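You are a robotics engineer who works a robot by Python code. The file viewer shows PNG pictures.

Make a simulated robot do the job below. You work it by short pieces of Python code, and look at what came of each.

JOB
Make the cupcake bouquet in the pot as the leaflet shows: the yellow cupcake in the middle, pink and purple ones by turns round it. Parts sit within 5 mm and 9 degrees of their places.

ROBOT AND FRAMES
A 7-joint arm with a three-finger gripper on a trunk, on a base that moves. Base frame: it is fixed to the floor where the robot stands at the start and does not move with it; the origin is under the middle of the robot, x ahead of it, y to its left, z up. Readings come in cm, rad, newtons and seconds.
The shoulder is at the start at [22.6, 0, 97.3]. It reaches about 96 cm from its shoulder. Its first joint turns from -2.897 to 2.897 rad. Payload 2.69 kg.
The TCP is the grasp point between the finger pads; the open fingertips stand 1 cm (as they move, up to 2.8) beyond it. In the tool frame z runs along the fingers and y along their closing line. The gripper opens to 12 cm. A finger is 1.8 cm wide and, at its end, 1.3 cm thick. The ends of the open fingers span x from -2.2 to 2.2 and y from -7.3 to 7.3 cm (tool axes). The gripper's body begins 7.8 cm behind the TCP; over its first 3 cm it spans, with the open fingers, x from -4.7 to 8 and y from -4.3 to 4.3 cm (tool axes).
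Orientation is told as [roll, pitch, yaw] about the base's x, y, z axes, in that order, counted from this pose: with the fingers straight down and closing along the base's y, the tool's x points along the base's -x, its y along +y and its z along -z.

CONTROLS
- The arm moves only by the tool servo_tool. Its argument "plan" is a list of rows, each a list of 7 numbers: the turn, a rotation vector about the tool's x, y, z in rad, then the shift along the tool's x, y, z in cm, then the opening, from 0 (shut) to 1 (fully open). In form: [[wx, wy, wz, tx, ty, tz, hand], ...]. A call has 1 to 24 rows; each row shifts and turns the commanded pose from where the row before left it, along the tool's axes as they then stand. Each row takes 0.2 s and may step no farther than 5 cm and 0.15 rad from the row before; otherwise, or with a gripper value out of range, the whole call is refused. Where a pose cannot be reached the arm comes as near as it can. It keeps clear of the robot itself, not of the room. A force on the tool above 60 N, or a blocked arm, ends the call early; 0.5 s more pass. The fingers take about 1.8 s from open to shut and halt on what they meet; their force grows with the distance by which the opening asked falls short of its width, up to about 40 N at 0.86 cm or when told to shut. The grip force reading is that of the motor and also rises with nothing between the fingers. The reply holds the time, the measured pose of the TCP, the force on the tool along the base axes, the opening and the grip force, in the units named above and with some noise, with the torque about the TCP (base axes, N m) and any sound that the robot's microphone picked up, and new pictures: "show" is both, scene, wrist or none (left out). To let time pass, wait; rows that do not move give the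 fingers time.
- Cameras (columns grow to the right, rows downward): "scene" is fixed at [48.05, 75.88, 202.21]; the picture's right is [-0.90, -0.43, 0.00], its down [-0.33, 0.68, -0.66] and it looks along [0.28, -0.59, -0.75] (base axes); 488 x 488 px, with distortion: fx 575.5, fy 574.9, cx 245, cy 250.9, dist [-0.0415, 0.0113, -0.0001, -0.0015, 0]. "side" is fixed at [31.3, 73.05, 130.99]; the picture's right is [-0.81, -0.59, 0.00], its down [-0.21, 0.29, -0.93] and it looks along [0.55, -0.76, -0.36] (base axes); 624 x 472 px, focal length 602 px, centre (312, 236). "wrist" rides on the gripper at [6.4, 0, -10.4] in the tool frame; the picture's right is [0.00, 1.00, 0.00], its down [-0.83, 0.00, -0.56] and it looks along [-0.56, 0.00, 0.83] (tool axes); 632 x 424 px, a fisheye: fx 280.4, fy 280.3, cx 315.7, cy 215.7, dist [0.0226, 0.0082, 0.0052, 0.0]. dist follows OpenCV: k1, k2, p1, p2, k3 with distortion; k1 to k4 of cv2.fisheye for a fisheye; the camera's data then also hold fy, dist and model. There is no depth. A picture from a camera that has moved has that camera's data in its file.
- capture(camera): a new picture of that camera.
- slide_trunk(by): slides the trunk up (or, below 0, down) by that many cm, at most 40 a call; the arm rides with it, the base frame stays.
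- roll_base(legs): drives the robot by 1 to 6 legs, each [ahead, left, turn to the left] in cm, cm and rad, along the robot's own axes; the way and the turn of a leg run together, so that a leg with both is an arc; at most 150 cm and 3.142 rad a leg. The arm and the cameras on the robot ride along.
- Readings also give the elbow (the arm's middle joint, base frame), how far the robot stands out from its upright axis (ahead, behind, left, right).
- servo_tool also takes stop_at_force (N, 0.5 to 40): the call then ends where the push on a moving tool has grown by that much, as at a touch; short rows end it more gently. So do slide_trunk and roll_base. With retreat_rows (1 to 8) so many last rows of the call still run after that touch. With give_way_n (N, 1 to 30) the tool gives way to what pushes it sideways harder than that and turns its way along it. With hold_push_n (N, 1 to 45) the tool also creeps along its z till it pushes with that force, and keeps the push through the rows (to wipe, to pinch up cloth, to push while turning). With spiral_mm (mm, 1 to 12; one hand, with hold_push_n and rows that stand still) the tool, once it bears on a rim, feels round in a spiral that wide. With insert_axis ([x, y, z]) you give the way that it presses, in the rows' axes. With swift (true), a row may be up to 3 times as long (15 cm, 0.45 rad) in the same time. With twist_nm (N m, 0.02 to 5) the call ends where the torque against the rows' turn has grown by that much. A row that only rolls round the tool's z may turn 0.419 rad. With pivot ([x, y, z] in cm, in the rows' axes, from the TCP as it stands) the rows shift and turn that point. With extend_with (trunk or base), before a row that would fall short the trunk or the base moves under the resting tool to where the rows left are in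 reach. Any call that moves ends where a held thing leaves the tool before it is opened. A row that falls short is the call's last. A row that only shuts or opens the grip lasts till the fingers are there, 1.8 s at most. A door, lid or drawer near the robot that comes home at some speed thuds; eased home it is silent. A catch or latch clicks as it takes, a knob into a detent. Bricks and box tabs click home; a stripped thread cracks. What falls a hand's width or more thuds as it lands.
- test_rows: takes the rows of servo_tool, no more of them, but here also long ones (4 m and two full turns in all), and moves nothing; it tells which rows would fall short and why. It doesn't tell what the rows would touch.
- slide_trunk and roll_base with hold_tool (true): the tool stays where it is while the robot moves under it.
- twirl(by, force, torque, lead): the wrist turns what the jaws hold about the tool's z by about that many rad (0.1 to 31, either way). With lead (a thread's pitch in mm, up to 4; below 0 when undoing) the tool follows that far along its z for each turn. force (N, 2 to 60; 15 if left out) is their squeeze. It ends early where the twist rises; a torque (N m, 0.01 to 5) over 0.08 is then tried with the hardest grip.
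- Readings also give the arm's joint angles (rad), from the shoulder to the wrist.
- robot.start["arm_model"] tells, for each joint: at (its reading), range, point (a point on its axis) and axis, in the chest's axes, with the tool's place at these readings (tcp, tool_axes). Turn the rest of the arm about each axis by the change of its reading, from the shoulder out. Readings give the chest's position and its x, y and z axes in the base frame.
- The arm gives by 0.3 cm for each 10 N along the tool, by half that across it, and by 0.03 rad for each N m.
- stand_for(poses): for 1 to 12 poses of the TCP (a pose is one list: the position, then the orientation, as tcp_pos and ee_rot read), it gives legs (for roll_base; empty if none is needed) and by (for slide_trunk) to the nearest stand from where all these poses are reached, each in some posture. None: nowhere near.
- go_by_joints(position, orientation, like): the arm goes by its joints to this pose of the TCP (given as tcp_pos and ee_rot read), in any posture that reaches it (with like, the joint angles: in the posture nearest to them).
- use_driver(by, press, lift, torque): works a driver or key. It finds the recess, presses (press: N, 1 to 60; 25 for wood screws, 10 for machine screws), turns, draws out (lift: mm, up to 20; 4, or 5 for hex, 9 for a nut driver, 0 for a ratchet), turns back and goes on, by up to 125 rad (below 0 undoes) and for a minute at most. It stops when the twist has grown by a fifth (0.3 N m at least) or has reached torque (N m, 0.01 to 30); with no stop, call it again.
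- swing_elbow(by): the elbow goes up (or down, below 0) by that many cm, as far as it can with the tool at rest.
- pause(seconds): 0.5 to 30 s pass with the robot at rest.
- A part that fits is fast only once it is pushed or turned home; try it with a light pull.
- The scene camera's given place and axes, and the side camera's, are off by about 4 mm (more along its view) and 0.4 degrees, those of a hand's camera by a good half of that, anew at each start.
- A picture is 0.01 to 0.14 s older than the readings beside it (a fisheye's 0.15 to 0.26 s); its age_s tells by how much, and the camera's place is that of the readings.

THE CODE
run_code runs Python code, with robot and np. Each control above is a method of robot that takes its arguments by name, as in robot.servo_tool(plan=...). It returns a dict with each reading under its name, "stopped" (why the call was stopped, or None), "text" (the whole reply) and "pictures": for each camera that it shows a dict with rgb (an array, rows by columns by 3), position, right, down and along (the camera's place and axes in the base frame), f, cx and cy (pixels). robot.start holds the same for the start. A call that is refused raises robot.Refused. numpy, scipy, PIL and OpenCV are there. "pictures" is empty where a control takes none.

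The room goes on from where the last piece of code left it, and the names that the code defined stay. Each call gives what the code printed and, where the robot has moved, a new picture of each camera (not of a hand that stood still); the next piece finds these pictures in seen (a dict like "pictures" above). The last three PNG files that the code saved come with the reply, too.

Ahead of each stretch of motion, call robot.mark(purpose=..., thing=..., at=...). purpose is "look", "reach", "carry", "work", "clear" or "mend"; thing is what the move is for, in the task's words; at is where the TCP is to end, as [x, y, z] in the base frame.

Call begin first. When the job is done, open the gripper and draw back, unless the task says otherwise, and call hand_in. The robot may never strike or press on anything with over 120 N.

Request:
begin()

```text
The code runs in /workdir/runs/start0.
clock: 0.0
tcp_pos: [49.53, -18.5, 113.32]
ee_rot: [0.0, 0.002, -0.002]
contact_force: [0.0, 0.1, -0.8]
wrist_torque: [0.0, 0.0, 0.0]
grip_width: 11.99
grip_force: 0.0
joint angles: [-0.565, 2.161, 0.864, 1.759, 0.773, 2.011, 1.536]
elbow: [48.09, 13.31, 119.11]
trunk travel left (down, up): [-55.0, 6.3]
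robot x, y, heading: [-0.1, -0.05, 0.001]
stands out: [56.5, 30.6, 30.6, 30.6]
chest position: [12.66, 0.03, 97.49]
chest axes: [[1.0, 0.0, 0.0], [0.0, 1.0, 0.0], [0.0, 0.0, 1.0]]
at 0 s; pictures: scene, wrist, side
```

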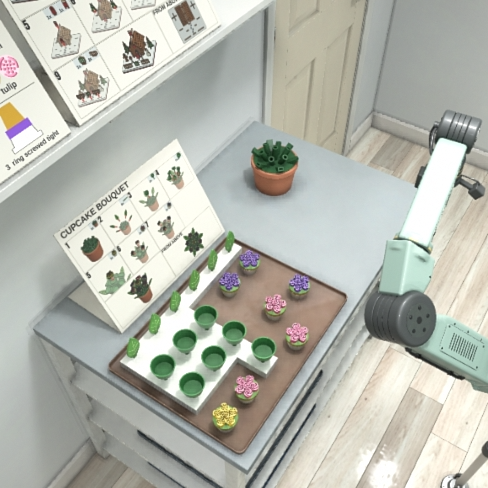

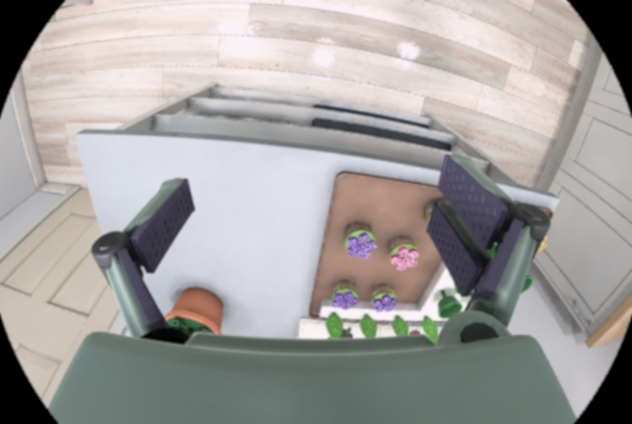

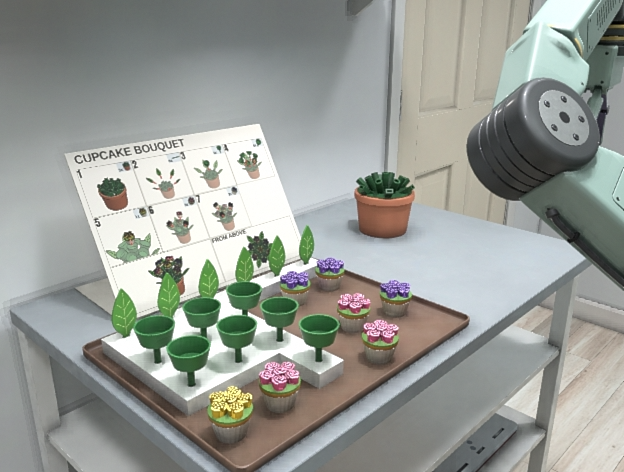

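```python
from PIL import Image
import cv2, os
print(robot.start.keys())
print(robot.start["arm_model"])
P=robot.start["pictures"]
for k,v in P.items():
    print(k,{a:b for a,b in v.items() if a!='rgb'})
def crop(img,box,s,name):
    im=Image.fromarray(np.asarray(img).astype(np.uint8)).crop(box)
    im=im.resize((int(im.width*s),int(im.height*s)),Image.LANCZOS); im.save(name); return im
crop(P['side']['rgb'],(55,115,325,325),5,'a.png')
crop(P['scene']['rgb'],(45,130,245,340),5,'b.png')
crop(P['side']['rgb'],(335,155,435,250),10,'c.png')
print(os.listdir('.'))
```

```text
dict_keys(['stopped', 'text', 'clock', 'tcp_pos', 'ee_rot', 'contact_force', 'wrist_torque', 'grip_width', 'grip_force', 'joint angles', 'elbow', 'trunk travel left (down, up)', 'robot x, y, heading', 'stands out', 'chest position', 'chest axes', 'pictures', 'arm_model'])
{'at': [-0.56479, 2.16002, 0.86411, 1.75947, 0.77266, 2.00992, 1.53572], 'range': [[-2.86234, 2.86234], [-1.15192, 2.16421], [-2.56563, 2.56563], [0.03491, 2.56563], [-2.86234, 2.86234], [-2.00713, 2.00713], [-3.00197, 3.00197]], 'point': [[10.0, 0.0, 10.0], [10.0, 0.0, 0.0], [17.58, 4.81, 6.0], [35.64, 13.07, 21.91], [37.79, 3.65, 29.1], [37.02, -18.49, 39.53], [37.02, -18.49, 32.53]], 'axis': [[0.0, 0.0, -1.0], [0.5353, -0.8447, 0.0], [0.7022, 0.445, 0.5557], [0.7045, -0.3222, -0.6323], [-0.0311, -0.9042, 0.426], [0.9994, -0.0349, -0.0012], [-0.0012, -0.0008, -1.0]], 'slides': [False, False, False, False, False, False, False], 'tcp': [37.0, -18.51, 15.99], 'tool_axes': [[-1.0, -0.0002, 0.0012], [-0.0002, 1.0, -0.0008], [-0.0012, -0.0008, -1.0]]}
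scene {'position': array([ 48.05,  75.88, 202.21]), 'right': array([-0.9019, -0.432 ,  0.    ]), 'down': array([-0.326 ,  0.6805, -0.6562]), 'along': array([ 0.2835, -0.5918, -0.7546]), 'f': 575.5, 'cx': 245.0, 'cy': 250.9, 'fy': 574.9, 'dist': array([-0.0415,  0.0113, -0.0001, -0.0015,  0.    ]), 'model': 'radial', 'age_s': 0.064}
wrist {'position': array([ 43.27, -18.65, 123.77]), 'right': array([-0.0042,  1.    , -0.0019]), 'down': array([0.8322, 0.0045, 0.5545]), 'along': array([ 5.545e-01,  7.000e-04, -8.322e-01]), 'f': 280.4, 'cx': 315.7, 'cy': 215.7, 'fy': 280.3, 'dist': array([0.0226, 0.0082, 0.0052, 0.    ]), 'model': 'fisheye', 'age_s': 0.221}
side {'position': array([ 31.3 ,  73.05, 130.99]), 'right': array([-0.8091, -0.5876,  0.    ]), 'down': array([-0.2095,  0.2885, -0.9343]), 'along': array([ 0.549 , -0.756 , -0.3565]), 'f': 602.4, 'cx': 312.0, 'cy': 236.0, 'age_s': 0.083}
['now.json', '.link', '.new', 'a.png', '.mark', 'c.png', '.shown', 'printed.txt', 'pics', 'b.png']
at 0 s; pictures: a.png, b.png, c.png
```

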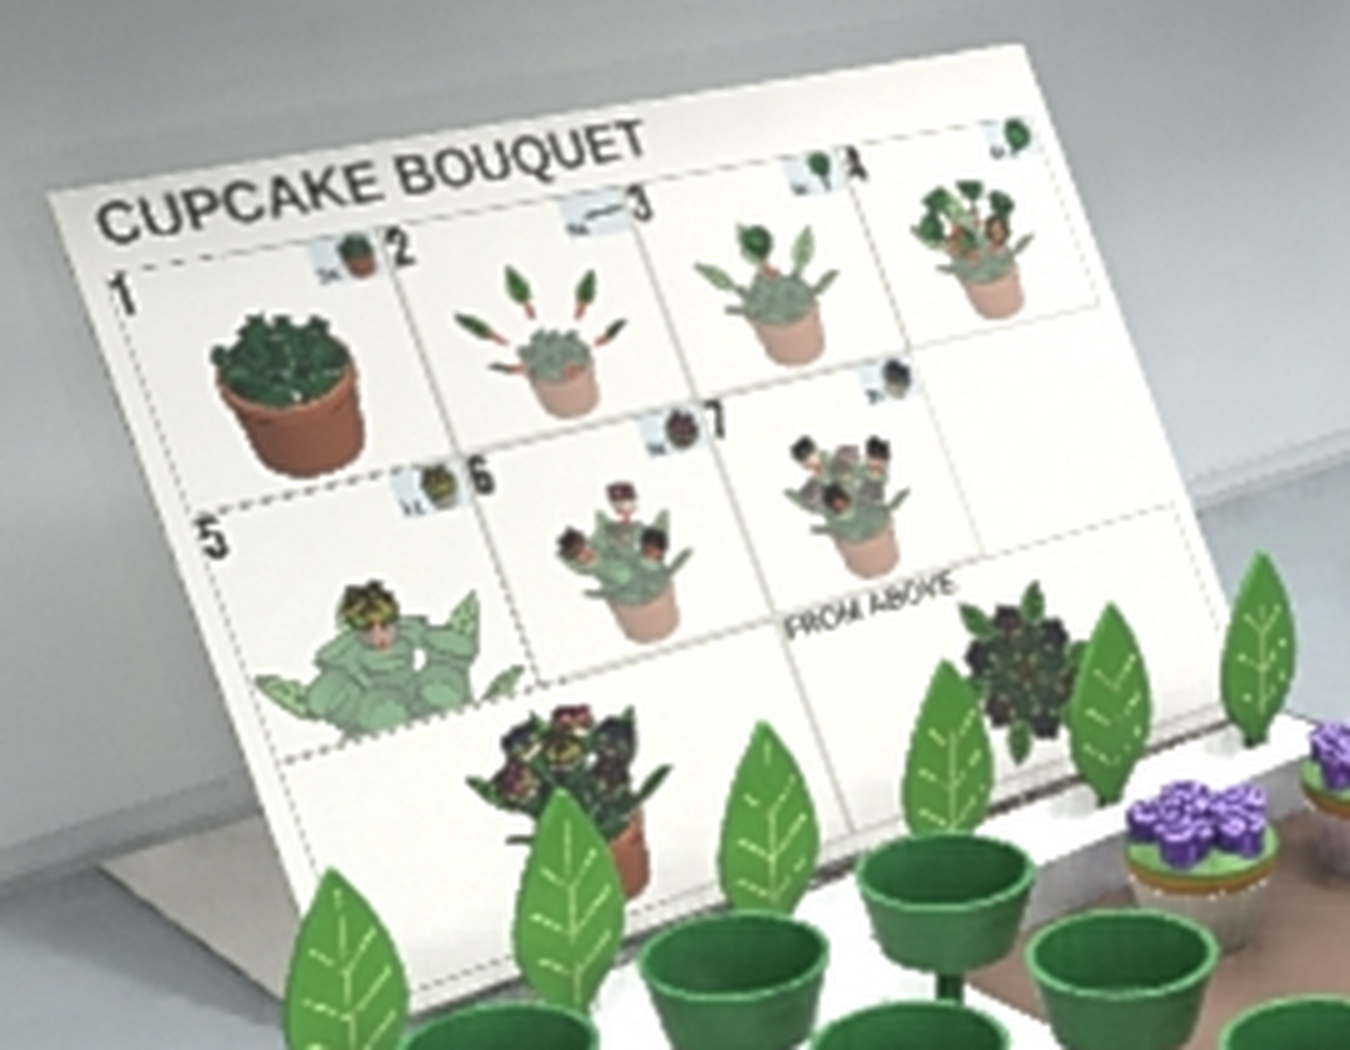

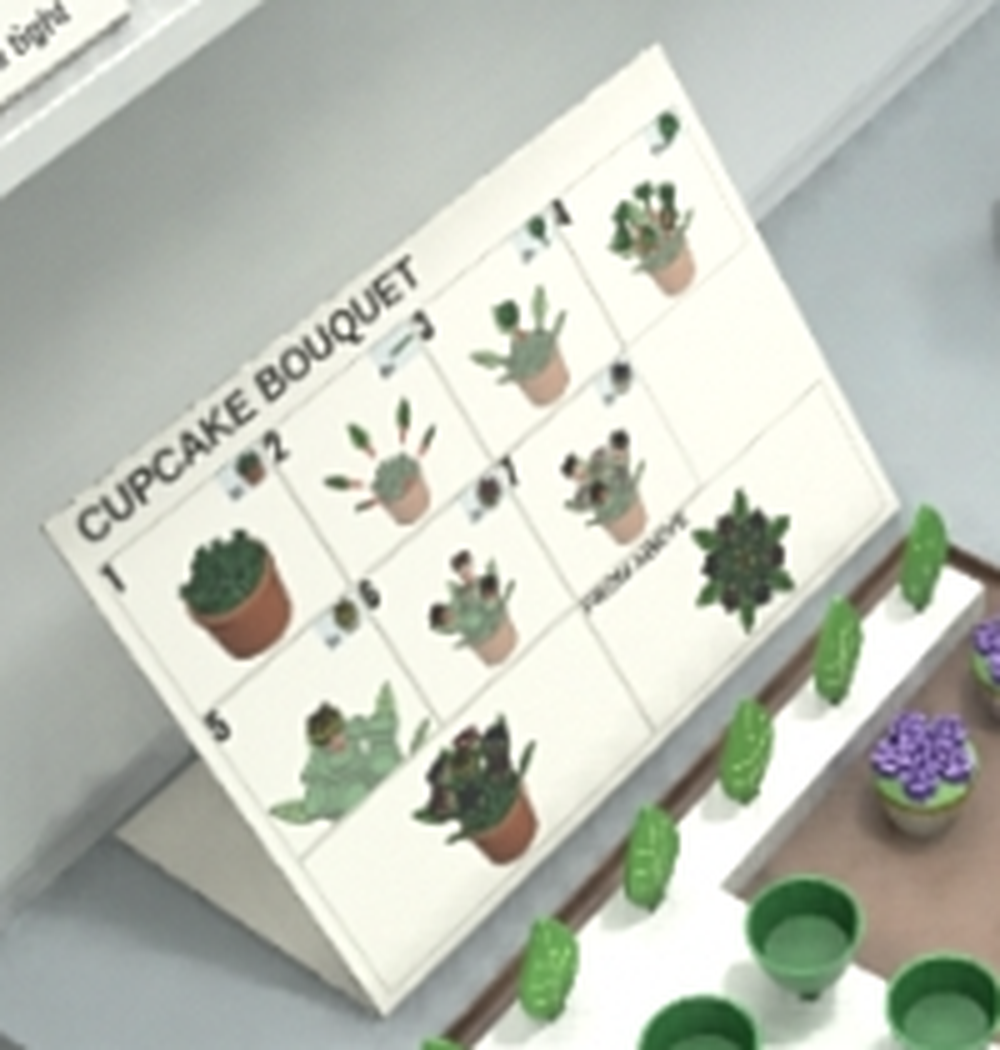

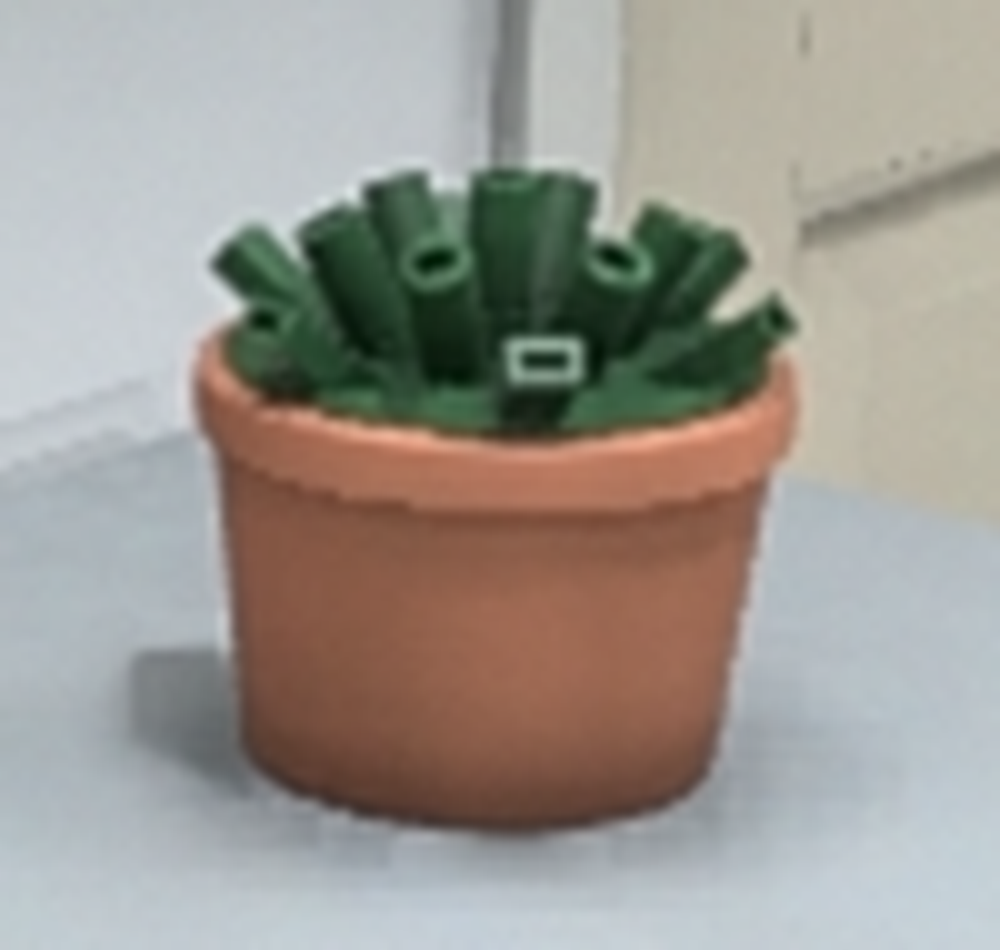

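```python
import time
def avg(cam,n=12):
    ims=[]
    for i in range(n):
        r=robot.capture(camera=cam); p=r['pictures'][cam]; ims.append(p['rgb'].astype(np.float32))
    p=dict(p); p['rgb']=np.mean(ims,0); p['std']=np.std(ims,0).mean()
    return p
S0={c:avg(c) for c in ['scene','side','wrist']}
print({c:S0[c]['std'] for c in S0})
crop(S0['scene']['rgb'],(240,130,310,200),14,'a.png')
crop(S0['side']['rgb'],(345,162,425,222),14,'b.png')
crop(S0['side']['rgb'],(75,215,475,472),3.5,'c.png')
```

```text
{'scene': np.float32(0.7309528), 'side': np.float32(0.7474899), 'wrist': np.float32(6.5875278)}
at 0 s; pictures: a.png, b.png, c.png
```

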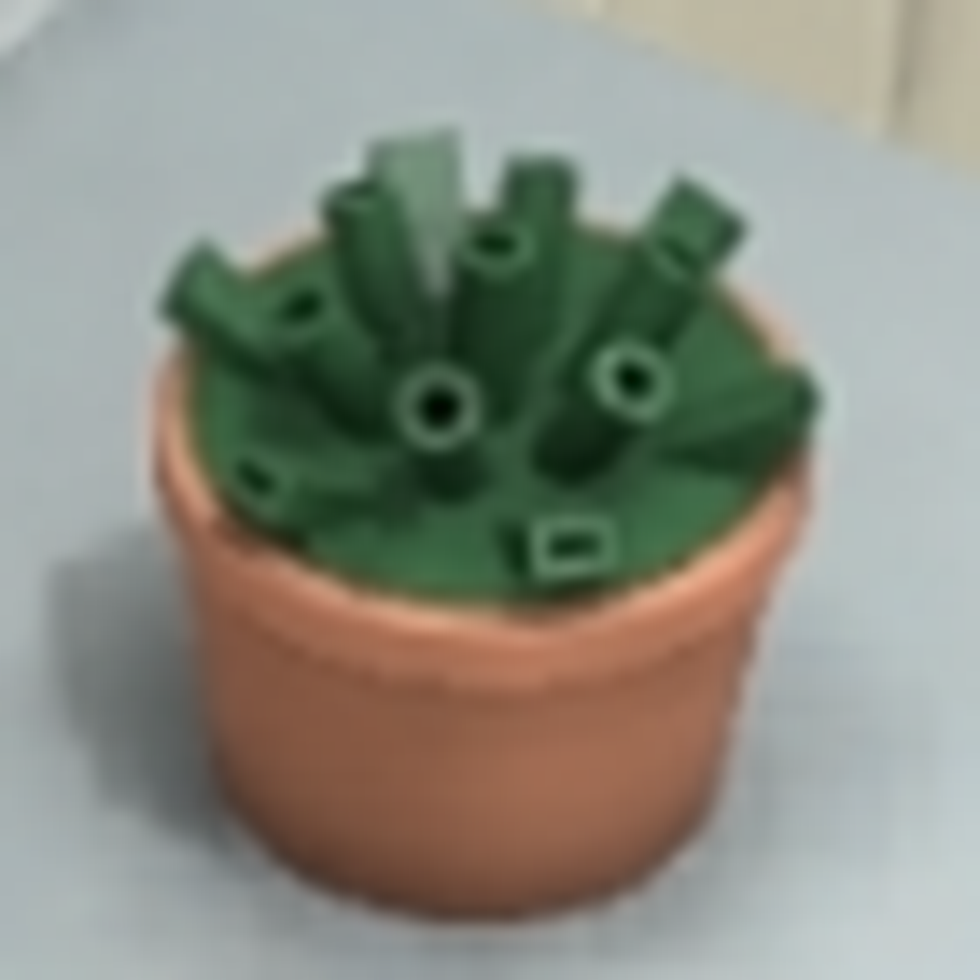

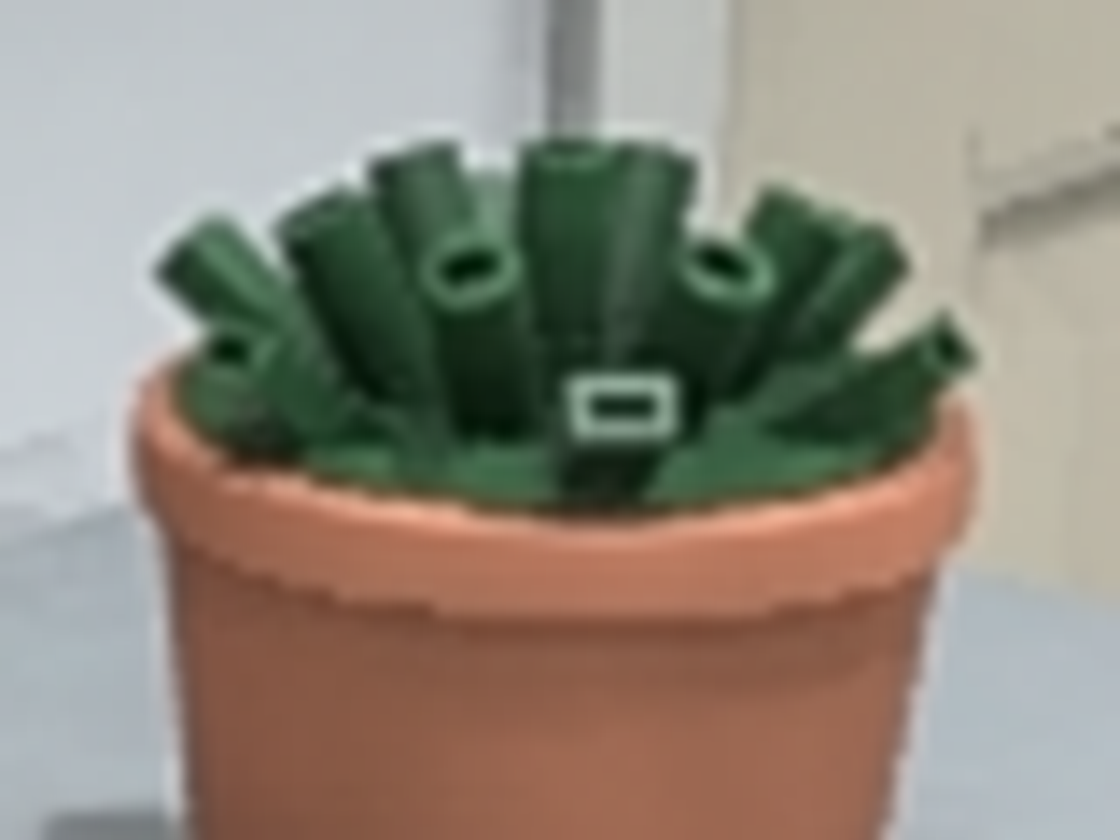

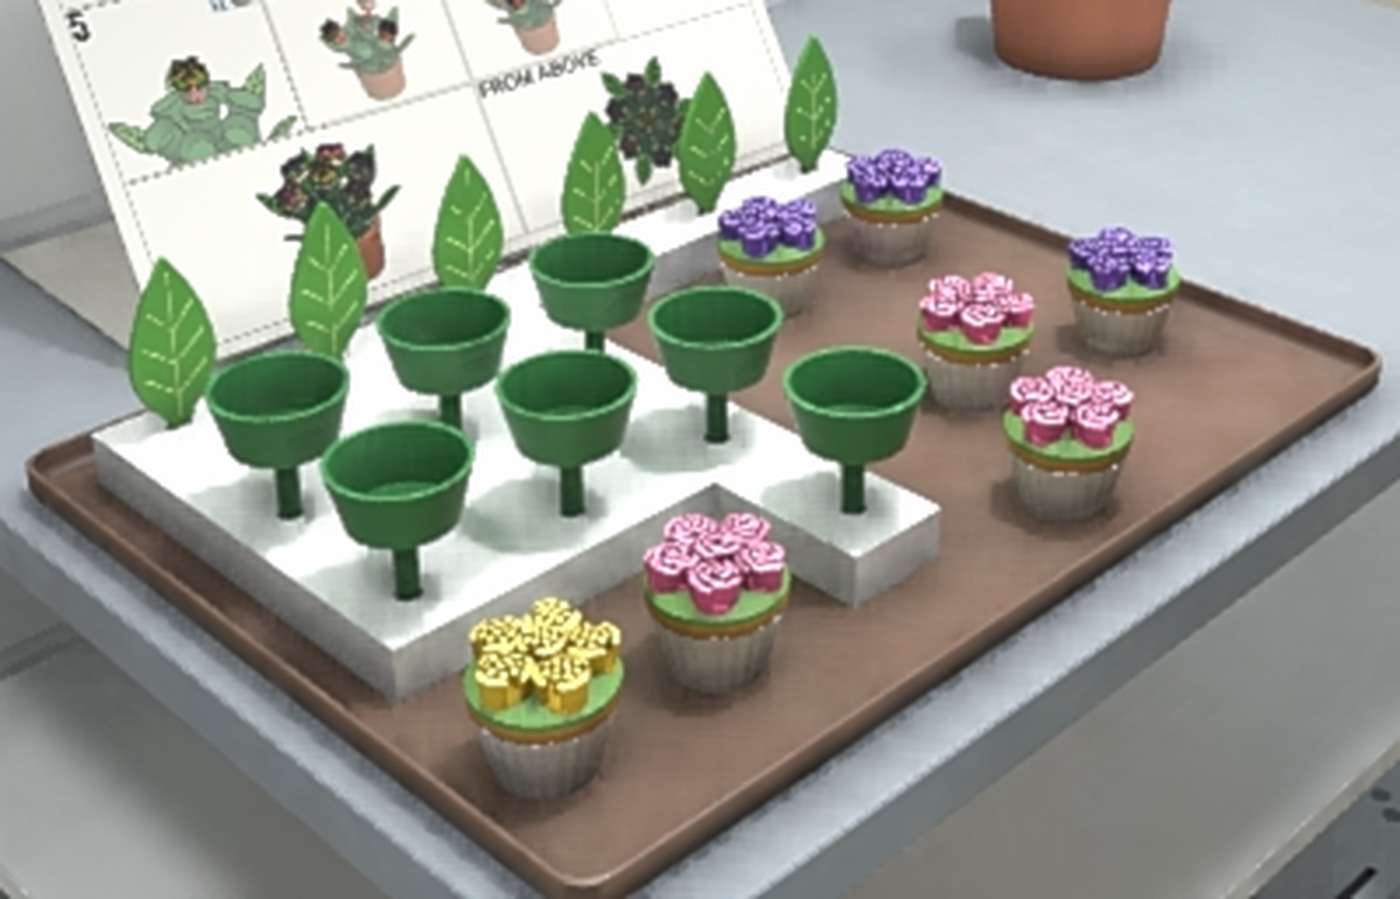

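```python
crop(S0['wrist']['rgb'],(0,0,632,424),2.2,'a.png')
crop(S0['scene']['rgb'],(100,220,360,460),5,'b.png')
crop(S0['scene']['rgb'],(0,0,488,488),2.5,'c.png')
```

```text
at 0 s; pictures: a.png, b.png, c.png
```

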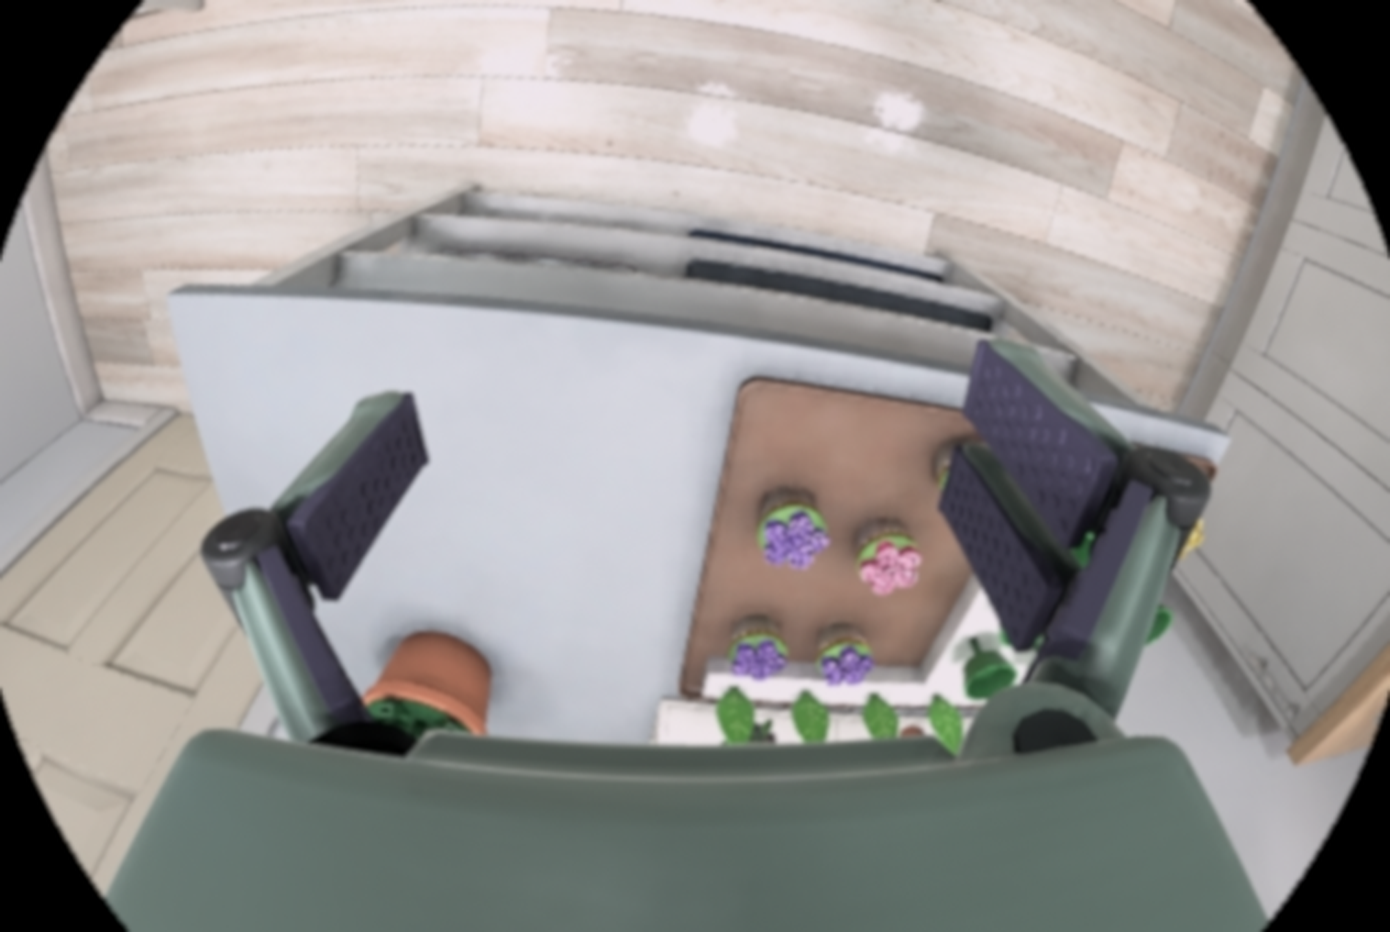

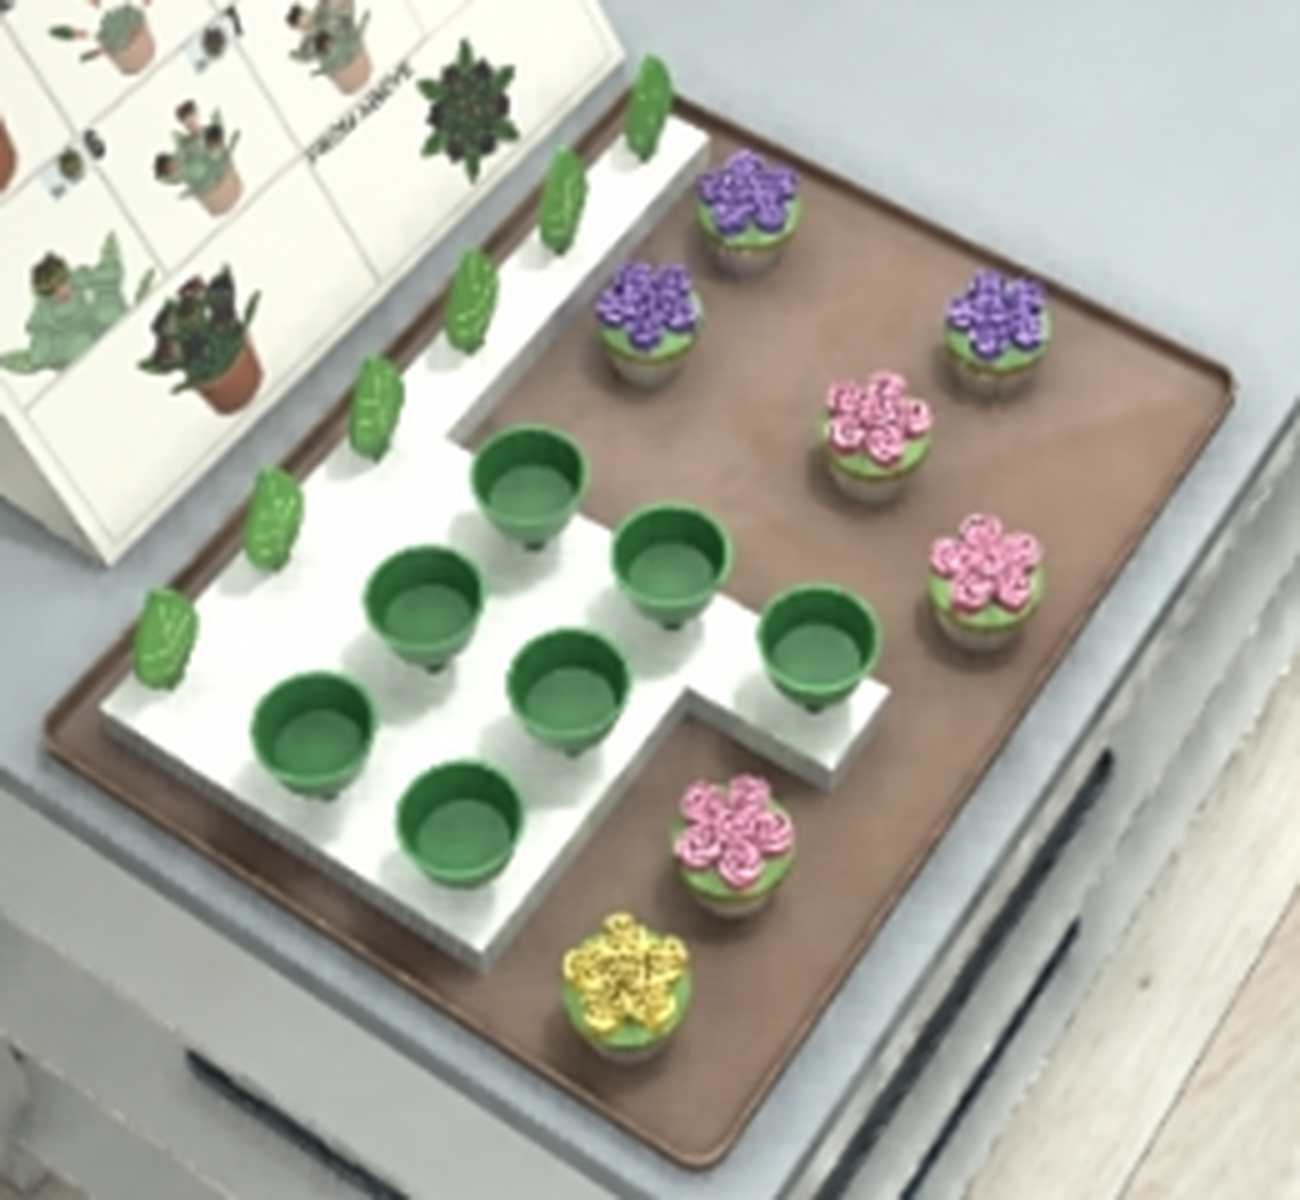

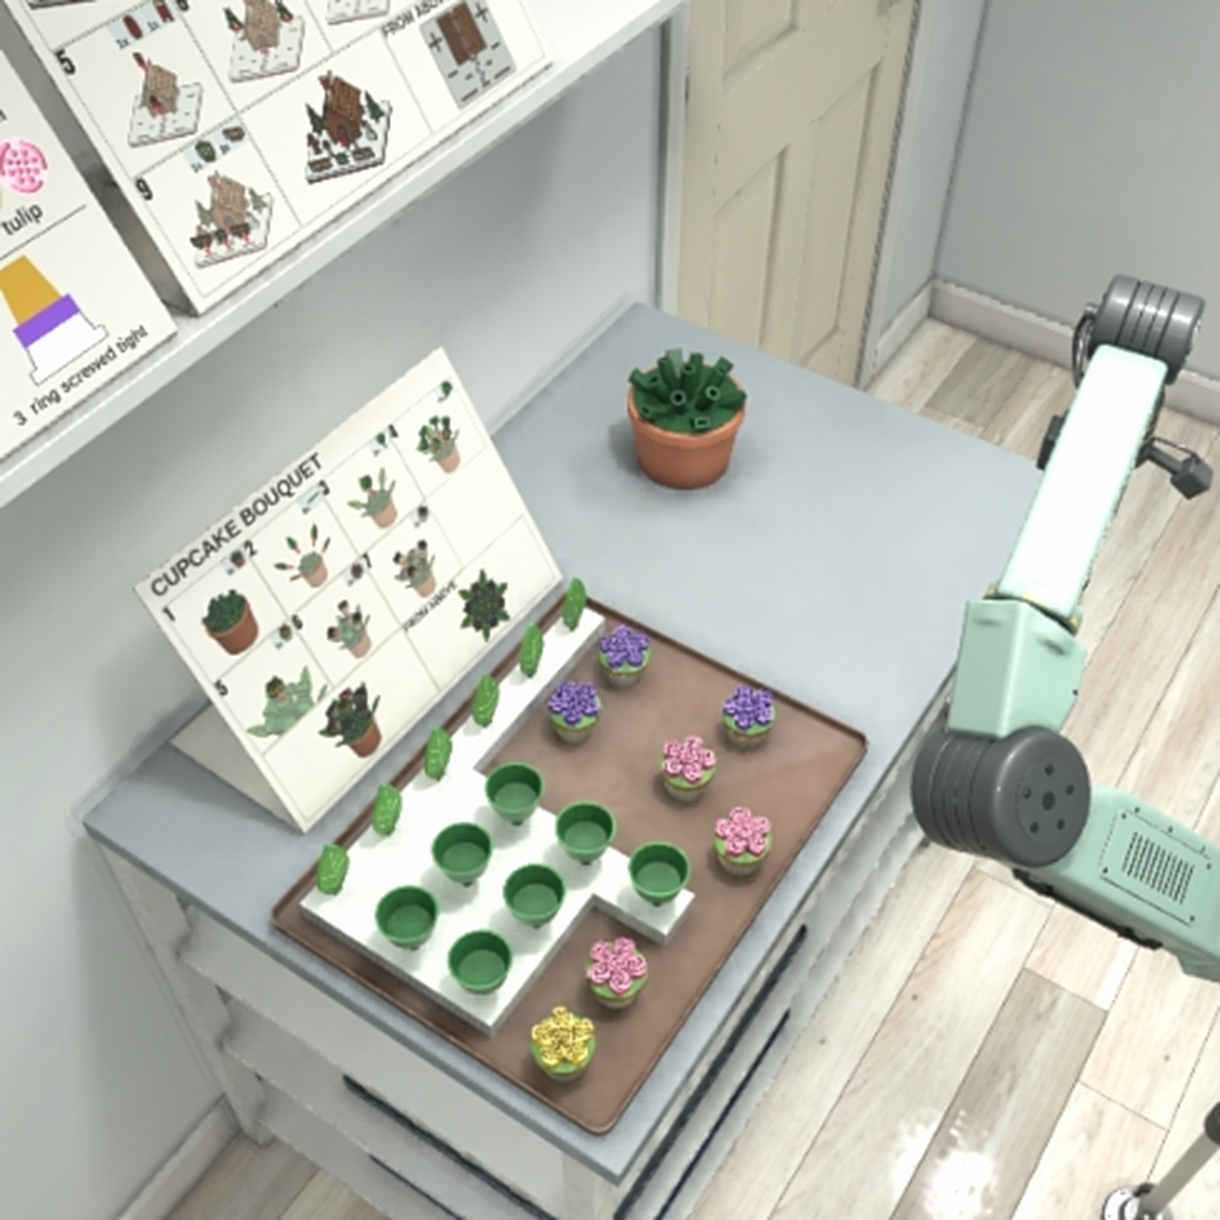

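```python
from scipy.spatial.transform import Rotation as Rot
from scipy.optimize import least_squares
np.set_printoptions(precision=2,suppress=True,linewidth=160)
def camR(p):
    M=np.array([p['right'],p['down'],p['along']],float).T
    U,_,Vt=np.linalg.svd(M); return U@Vt
def proj(p,X):
    X=np.atleast_2d(np.asarray(X,float)); c=(X-p['position'])@camR(p)
    fx=p['f']; fy=p.get('fy',fx); d=p.get('dist')
    if p.get('model')=='fisheye':
        r=np.hypot(c[:,0],c[:,1])+1e-12; th=np.arctan2(r,c[:,2])
        td=th*(1+d[0]*th**2+d[1]*th**4+d[2]*th**6+d[3]*th**8)
        x=c[:,0]/r*td; y=c[:,1]/r*td
    else:
        x=c[:,0]/c[:,2]; y=c[:,1]/c[:,2]
        if d is not None:
            r2=x*x+y*y; k=1+d[0]*r2+d[1]*r2**2+d[4]*r2**3
            x,y=x*k+2*d[2]*x*y+d[3]*(r2+2*x*x), y*k+d[2]*(r2+2*y*y)+2*d[3]*x*y
    return np.stack([fx*x+p['cx'],fy*y+p['cy']],1)
def ray(p,uv):
    fx=p['f']; fy=p.get('fy',fx); d=p.get('dist')
    x=(uv[0]-p['cx'])/fx; y=(uv[1]-p['cy'])/fy
    if p.get('model')=='fisheye':
        td=np.hypot(x,y)+1e-12; th=td
        for i in range(20): th=td/(1+d[0]*th**2+d[1]*th**4+d[2]*th**6+d[3]*th**8)
        v=np.array([x/td*np.sin(th),y/td*np.sin(th),np.cos(th)])
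    else:
        if d is not None:
            K=np.array([[fx,0,p['cx']],[0,fy,p['cy']],[0,0,1]])
            x,y=cv2.undistortPoints(np.array([[uv]],float),K,np.array(d,float))[0,0]
        v=np.array([x,y,1]); v/=np.linalg.norm(v)
    return camR(p)@v
def tri(obs):
    A=np.zeros((3,3)); b=np.zeros(3)
    for p,uv in obs:
        d=ray(p,uv); M=np.eye(3)-np.outer(d,d); A+=M; b+=M@p['position']
    X=np.linalg.solve(A,b)
    return X,np.array([np.linalg.norm(proj(p,X)[0]-uv) for p,uv in obs])
def onz(p,uv,z):
    d=ray(p,uv); return p['position']+d*(z-p['position'][2])/d[2]
def U(x0,y0,s): return lambda X,Y: np.array([x0+X/s-0.5,y0+Y/s-0.5])
sb=U(100,220,5); dc=U(75,215,3.5); sp=U(240,130,14); dp=U(345,162,14); wf=U(0,0,2.2); sf=U(0,0,2.5); d1=U(0,0,1)
OB={
'L1t':dict(scene=sb(165,590),side=dc(163,257)),
'L2t':dict(scene=sb(275,466),side=dc(323,203)),
'L3t':dict(scene=sb(378,356),side=dc(463,155)),
'L4t':dict(scene=sb(476,249),side=dc(593,111)),
'L5t':dict(scene=sb(565,147),side=dc(709,71)),
'L6t':dict(scene=sb(653,55),side=dc(813,36)),
'L1b':dict(scene=sb(168,688),side=dc(178,427)),
'L5b':dict(scene=sb(560,253),side=dc(707,212)),
'L6b':dict(scene=sb(645,158),side=dc(810,171)),
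'A':dict(scene=sb(101,710),side=dc(92,436)),
'B':dict(scene=sb(482,950),side=dc(394,650)),
'C':dict(scene=sb(689,686),side=dc(716,483)),
'D':dict(scene=sb(831,768),side=dc(857,556)),
'E':dict(scene=sb(888,691),side=dc(939,508)),
'c1':dict(scene=sb(313,725),side=dc(278,382)),
'c2':dict(scene=sb(424,597),side=dc(444,317)),
'c3':dict(scene=sb(528,473),side=dc(592,259)),
'c4':dict(scene=sb(459,815),side=dc(397,455)),
'c5':dict(scene=sb(568,679),side=dc(566,380)),
'c6':dict(scene=sb(671,553),side=dc(715,313)),
'c7':dict(scene=sb(818,635),side=dc(854,376)),
'pc':dict(scene=sp(494,243),side=dp(570,152)),
'pa':dict(scene=sp(438,407),side=dp(466,266)),
'pb':dict(scene=sp(630,379),side=dp(725,265)),
'ra':dict(scene=sp(570,546),side=dp(622,408)),
'rb':dict(scene=sp(258,480),side=dp(232,353)),
'rc':dict(scene=sp(805,390),side=dp(948,347)),
'lfTL':dict(scene=sf(135,588),side=U(55,115,5)(47,191)),
'lfTR':dict(scene=sf(442,347),side=U(55,115,5)(1022,42)),
'tabNL':dict(scene=sf(85,824),side=d1(10,309)),
'pur1':dict(scene=sb(748,188),side=dc(893,162),wrist=wf(758,662)),
'pur2':dict(scene=sb(648,296),side=dc(770,212),wrist=wf(846,668)),
'pur3':dict(scene=sb(998,308),side=dc(1122,243),wrist=wf(795,543)),
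'pk1':dict(scene=sb(877,412),side=dc(977,293),wrist=wf(891,567)),
'pk2':dict(scene=sb(986,558),side=dc(1071,390)),
'pk3':dict(scene=sb(735,825),side=dc(716,543)),
'yel':dict(scene=sb(625,968),side=dc(545,638)),
'tabFR':dict(side=d1(591,259),wrist=wf(171,294)),
}
for k,o in OB.items():
    X,e=tri([(S0[c],uv) for c,uv in o.items()]); print(k,X,e)
```

```text
L1t [101.22  24.13  92.13] [2.05 3.18]
L2t [100.46  16.03  91.86] [1.98 2.96]
L3t [99.4   8.35 91.81] [1.84 2.67]
L4t [98.42  0.35 91.68] [1.54 2.18]
L5t [97.61 -7.73 91.49] [1.14 1.57]
L6t [ 96.47 -15.48  91.44] [1.15 1.56]
L1b [102.11  24.26  83.53] [0.38 0.6 ]
L5b [97.87 -7.31 83.34] [0.35 0.49]
L6b [ 96.88 -15.37  83.18] [0.38 0.52]
A [104.32  26.86  83.63] [1.22 1.94]
B [82.46 29.64 83.51] [1.21 2.11]
C [80.18 13.57 83.36] [1.13 1.81]
D [72.29 14.57 83.36] [0.79 1.31]
E [71.57  9.68 83.33] [0.88 1.44]
c1 [92.56 25.86 89.67] [1.01 1.63]
c2 [91.48 17.83 89.52] [0.93 1.45]
c3 [90.56  9.52 89.25] [0.92 1.39]
c4 [84.59 26.93 89.68] [1.06 1.78]
c5 [83.54 18.82 89.54] [1.04 1.67]
c6 [82.36 10.8  89.53] [0.99 1.54]
c7 [74.37 11.86 89.56] [0.88 1.42]
pc [ 98.39 -49.1   94.36] [0.72 0.9 ]
pa [ 97.7  -44.61  93.51] [0.88 1.12]
pb [ 94.44 -47.32  93.43] [0.64 0.81]
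ra [ 94.11 -43.46  91.98] [0.75 0.96]
rb [100.84 -42.49  91.99] [0.93 1.17]
rc [ 91.73 -50.4   91.79] [0.94 1.21]
lfTL [124.29  16.24 107.8 ] [1.16 1.57]
lfTR [117.12 -25.95 107.43] [0.86 1.05]
tabNL [130.11  27.49  81.16] [1.1  1.66]
pur1 [ 89.42 -12.81  86.62] [1.46 0.93 1.25]
pur2 [90.9  -4.02 86.56] [1.8  1.22 1.48]
pur3 [ 74.51 -10.92  86.77] [1.57 1.38 1.48]
pk1 [77.42 -2.35 86.66] [1.71 1.5  1.65]
pk2 [69.64  2.57 86.23] [0.56 0.89]
pk3 [74.38 20.66 86.44] [1.17 1.98]
yel [75.66 28.73 86.34] [0.79 1.4 ]
tabFR [ 54.44 -71.11  75.49] [2.53 2.39]
at 0 s; pictures: none, as the robot has not moved
```

```python
crop(S0['side']['rgb'],(0,0,624,472),2.3,'a.png')
crop(S0['side']['rgb'],(300,0,460,100),8,'b.png')
crop(S0['side']['rgb'],(90,270,200,400),9,'c.png')
```

```text
at 0 s; pictures: a.png, b.png, c.png
```

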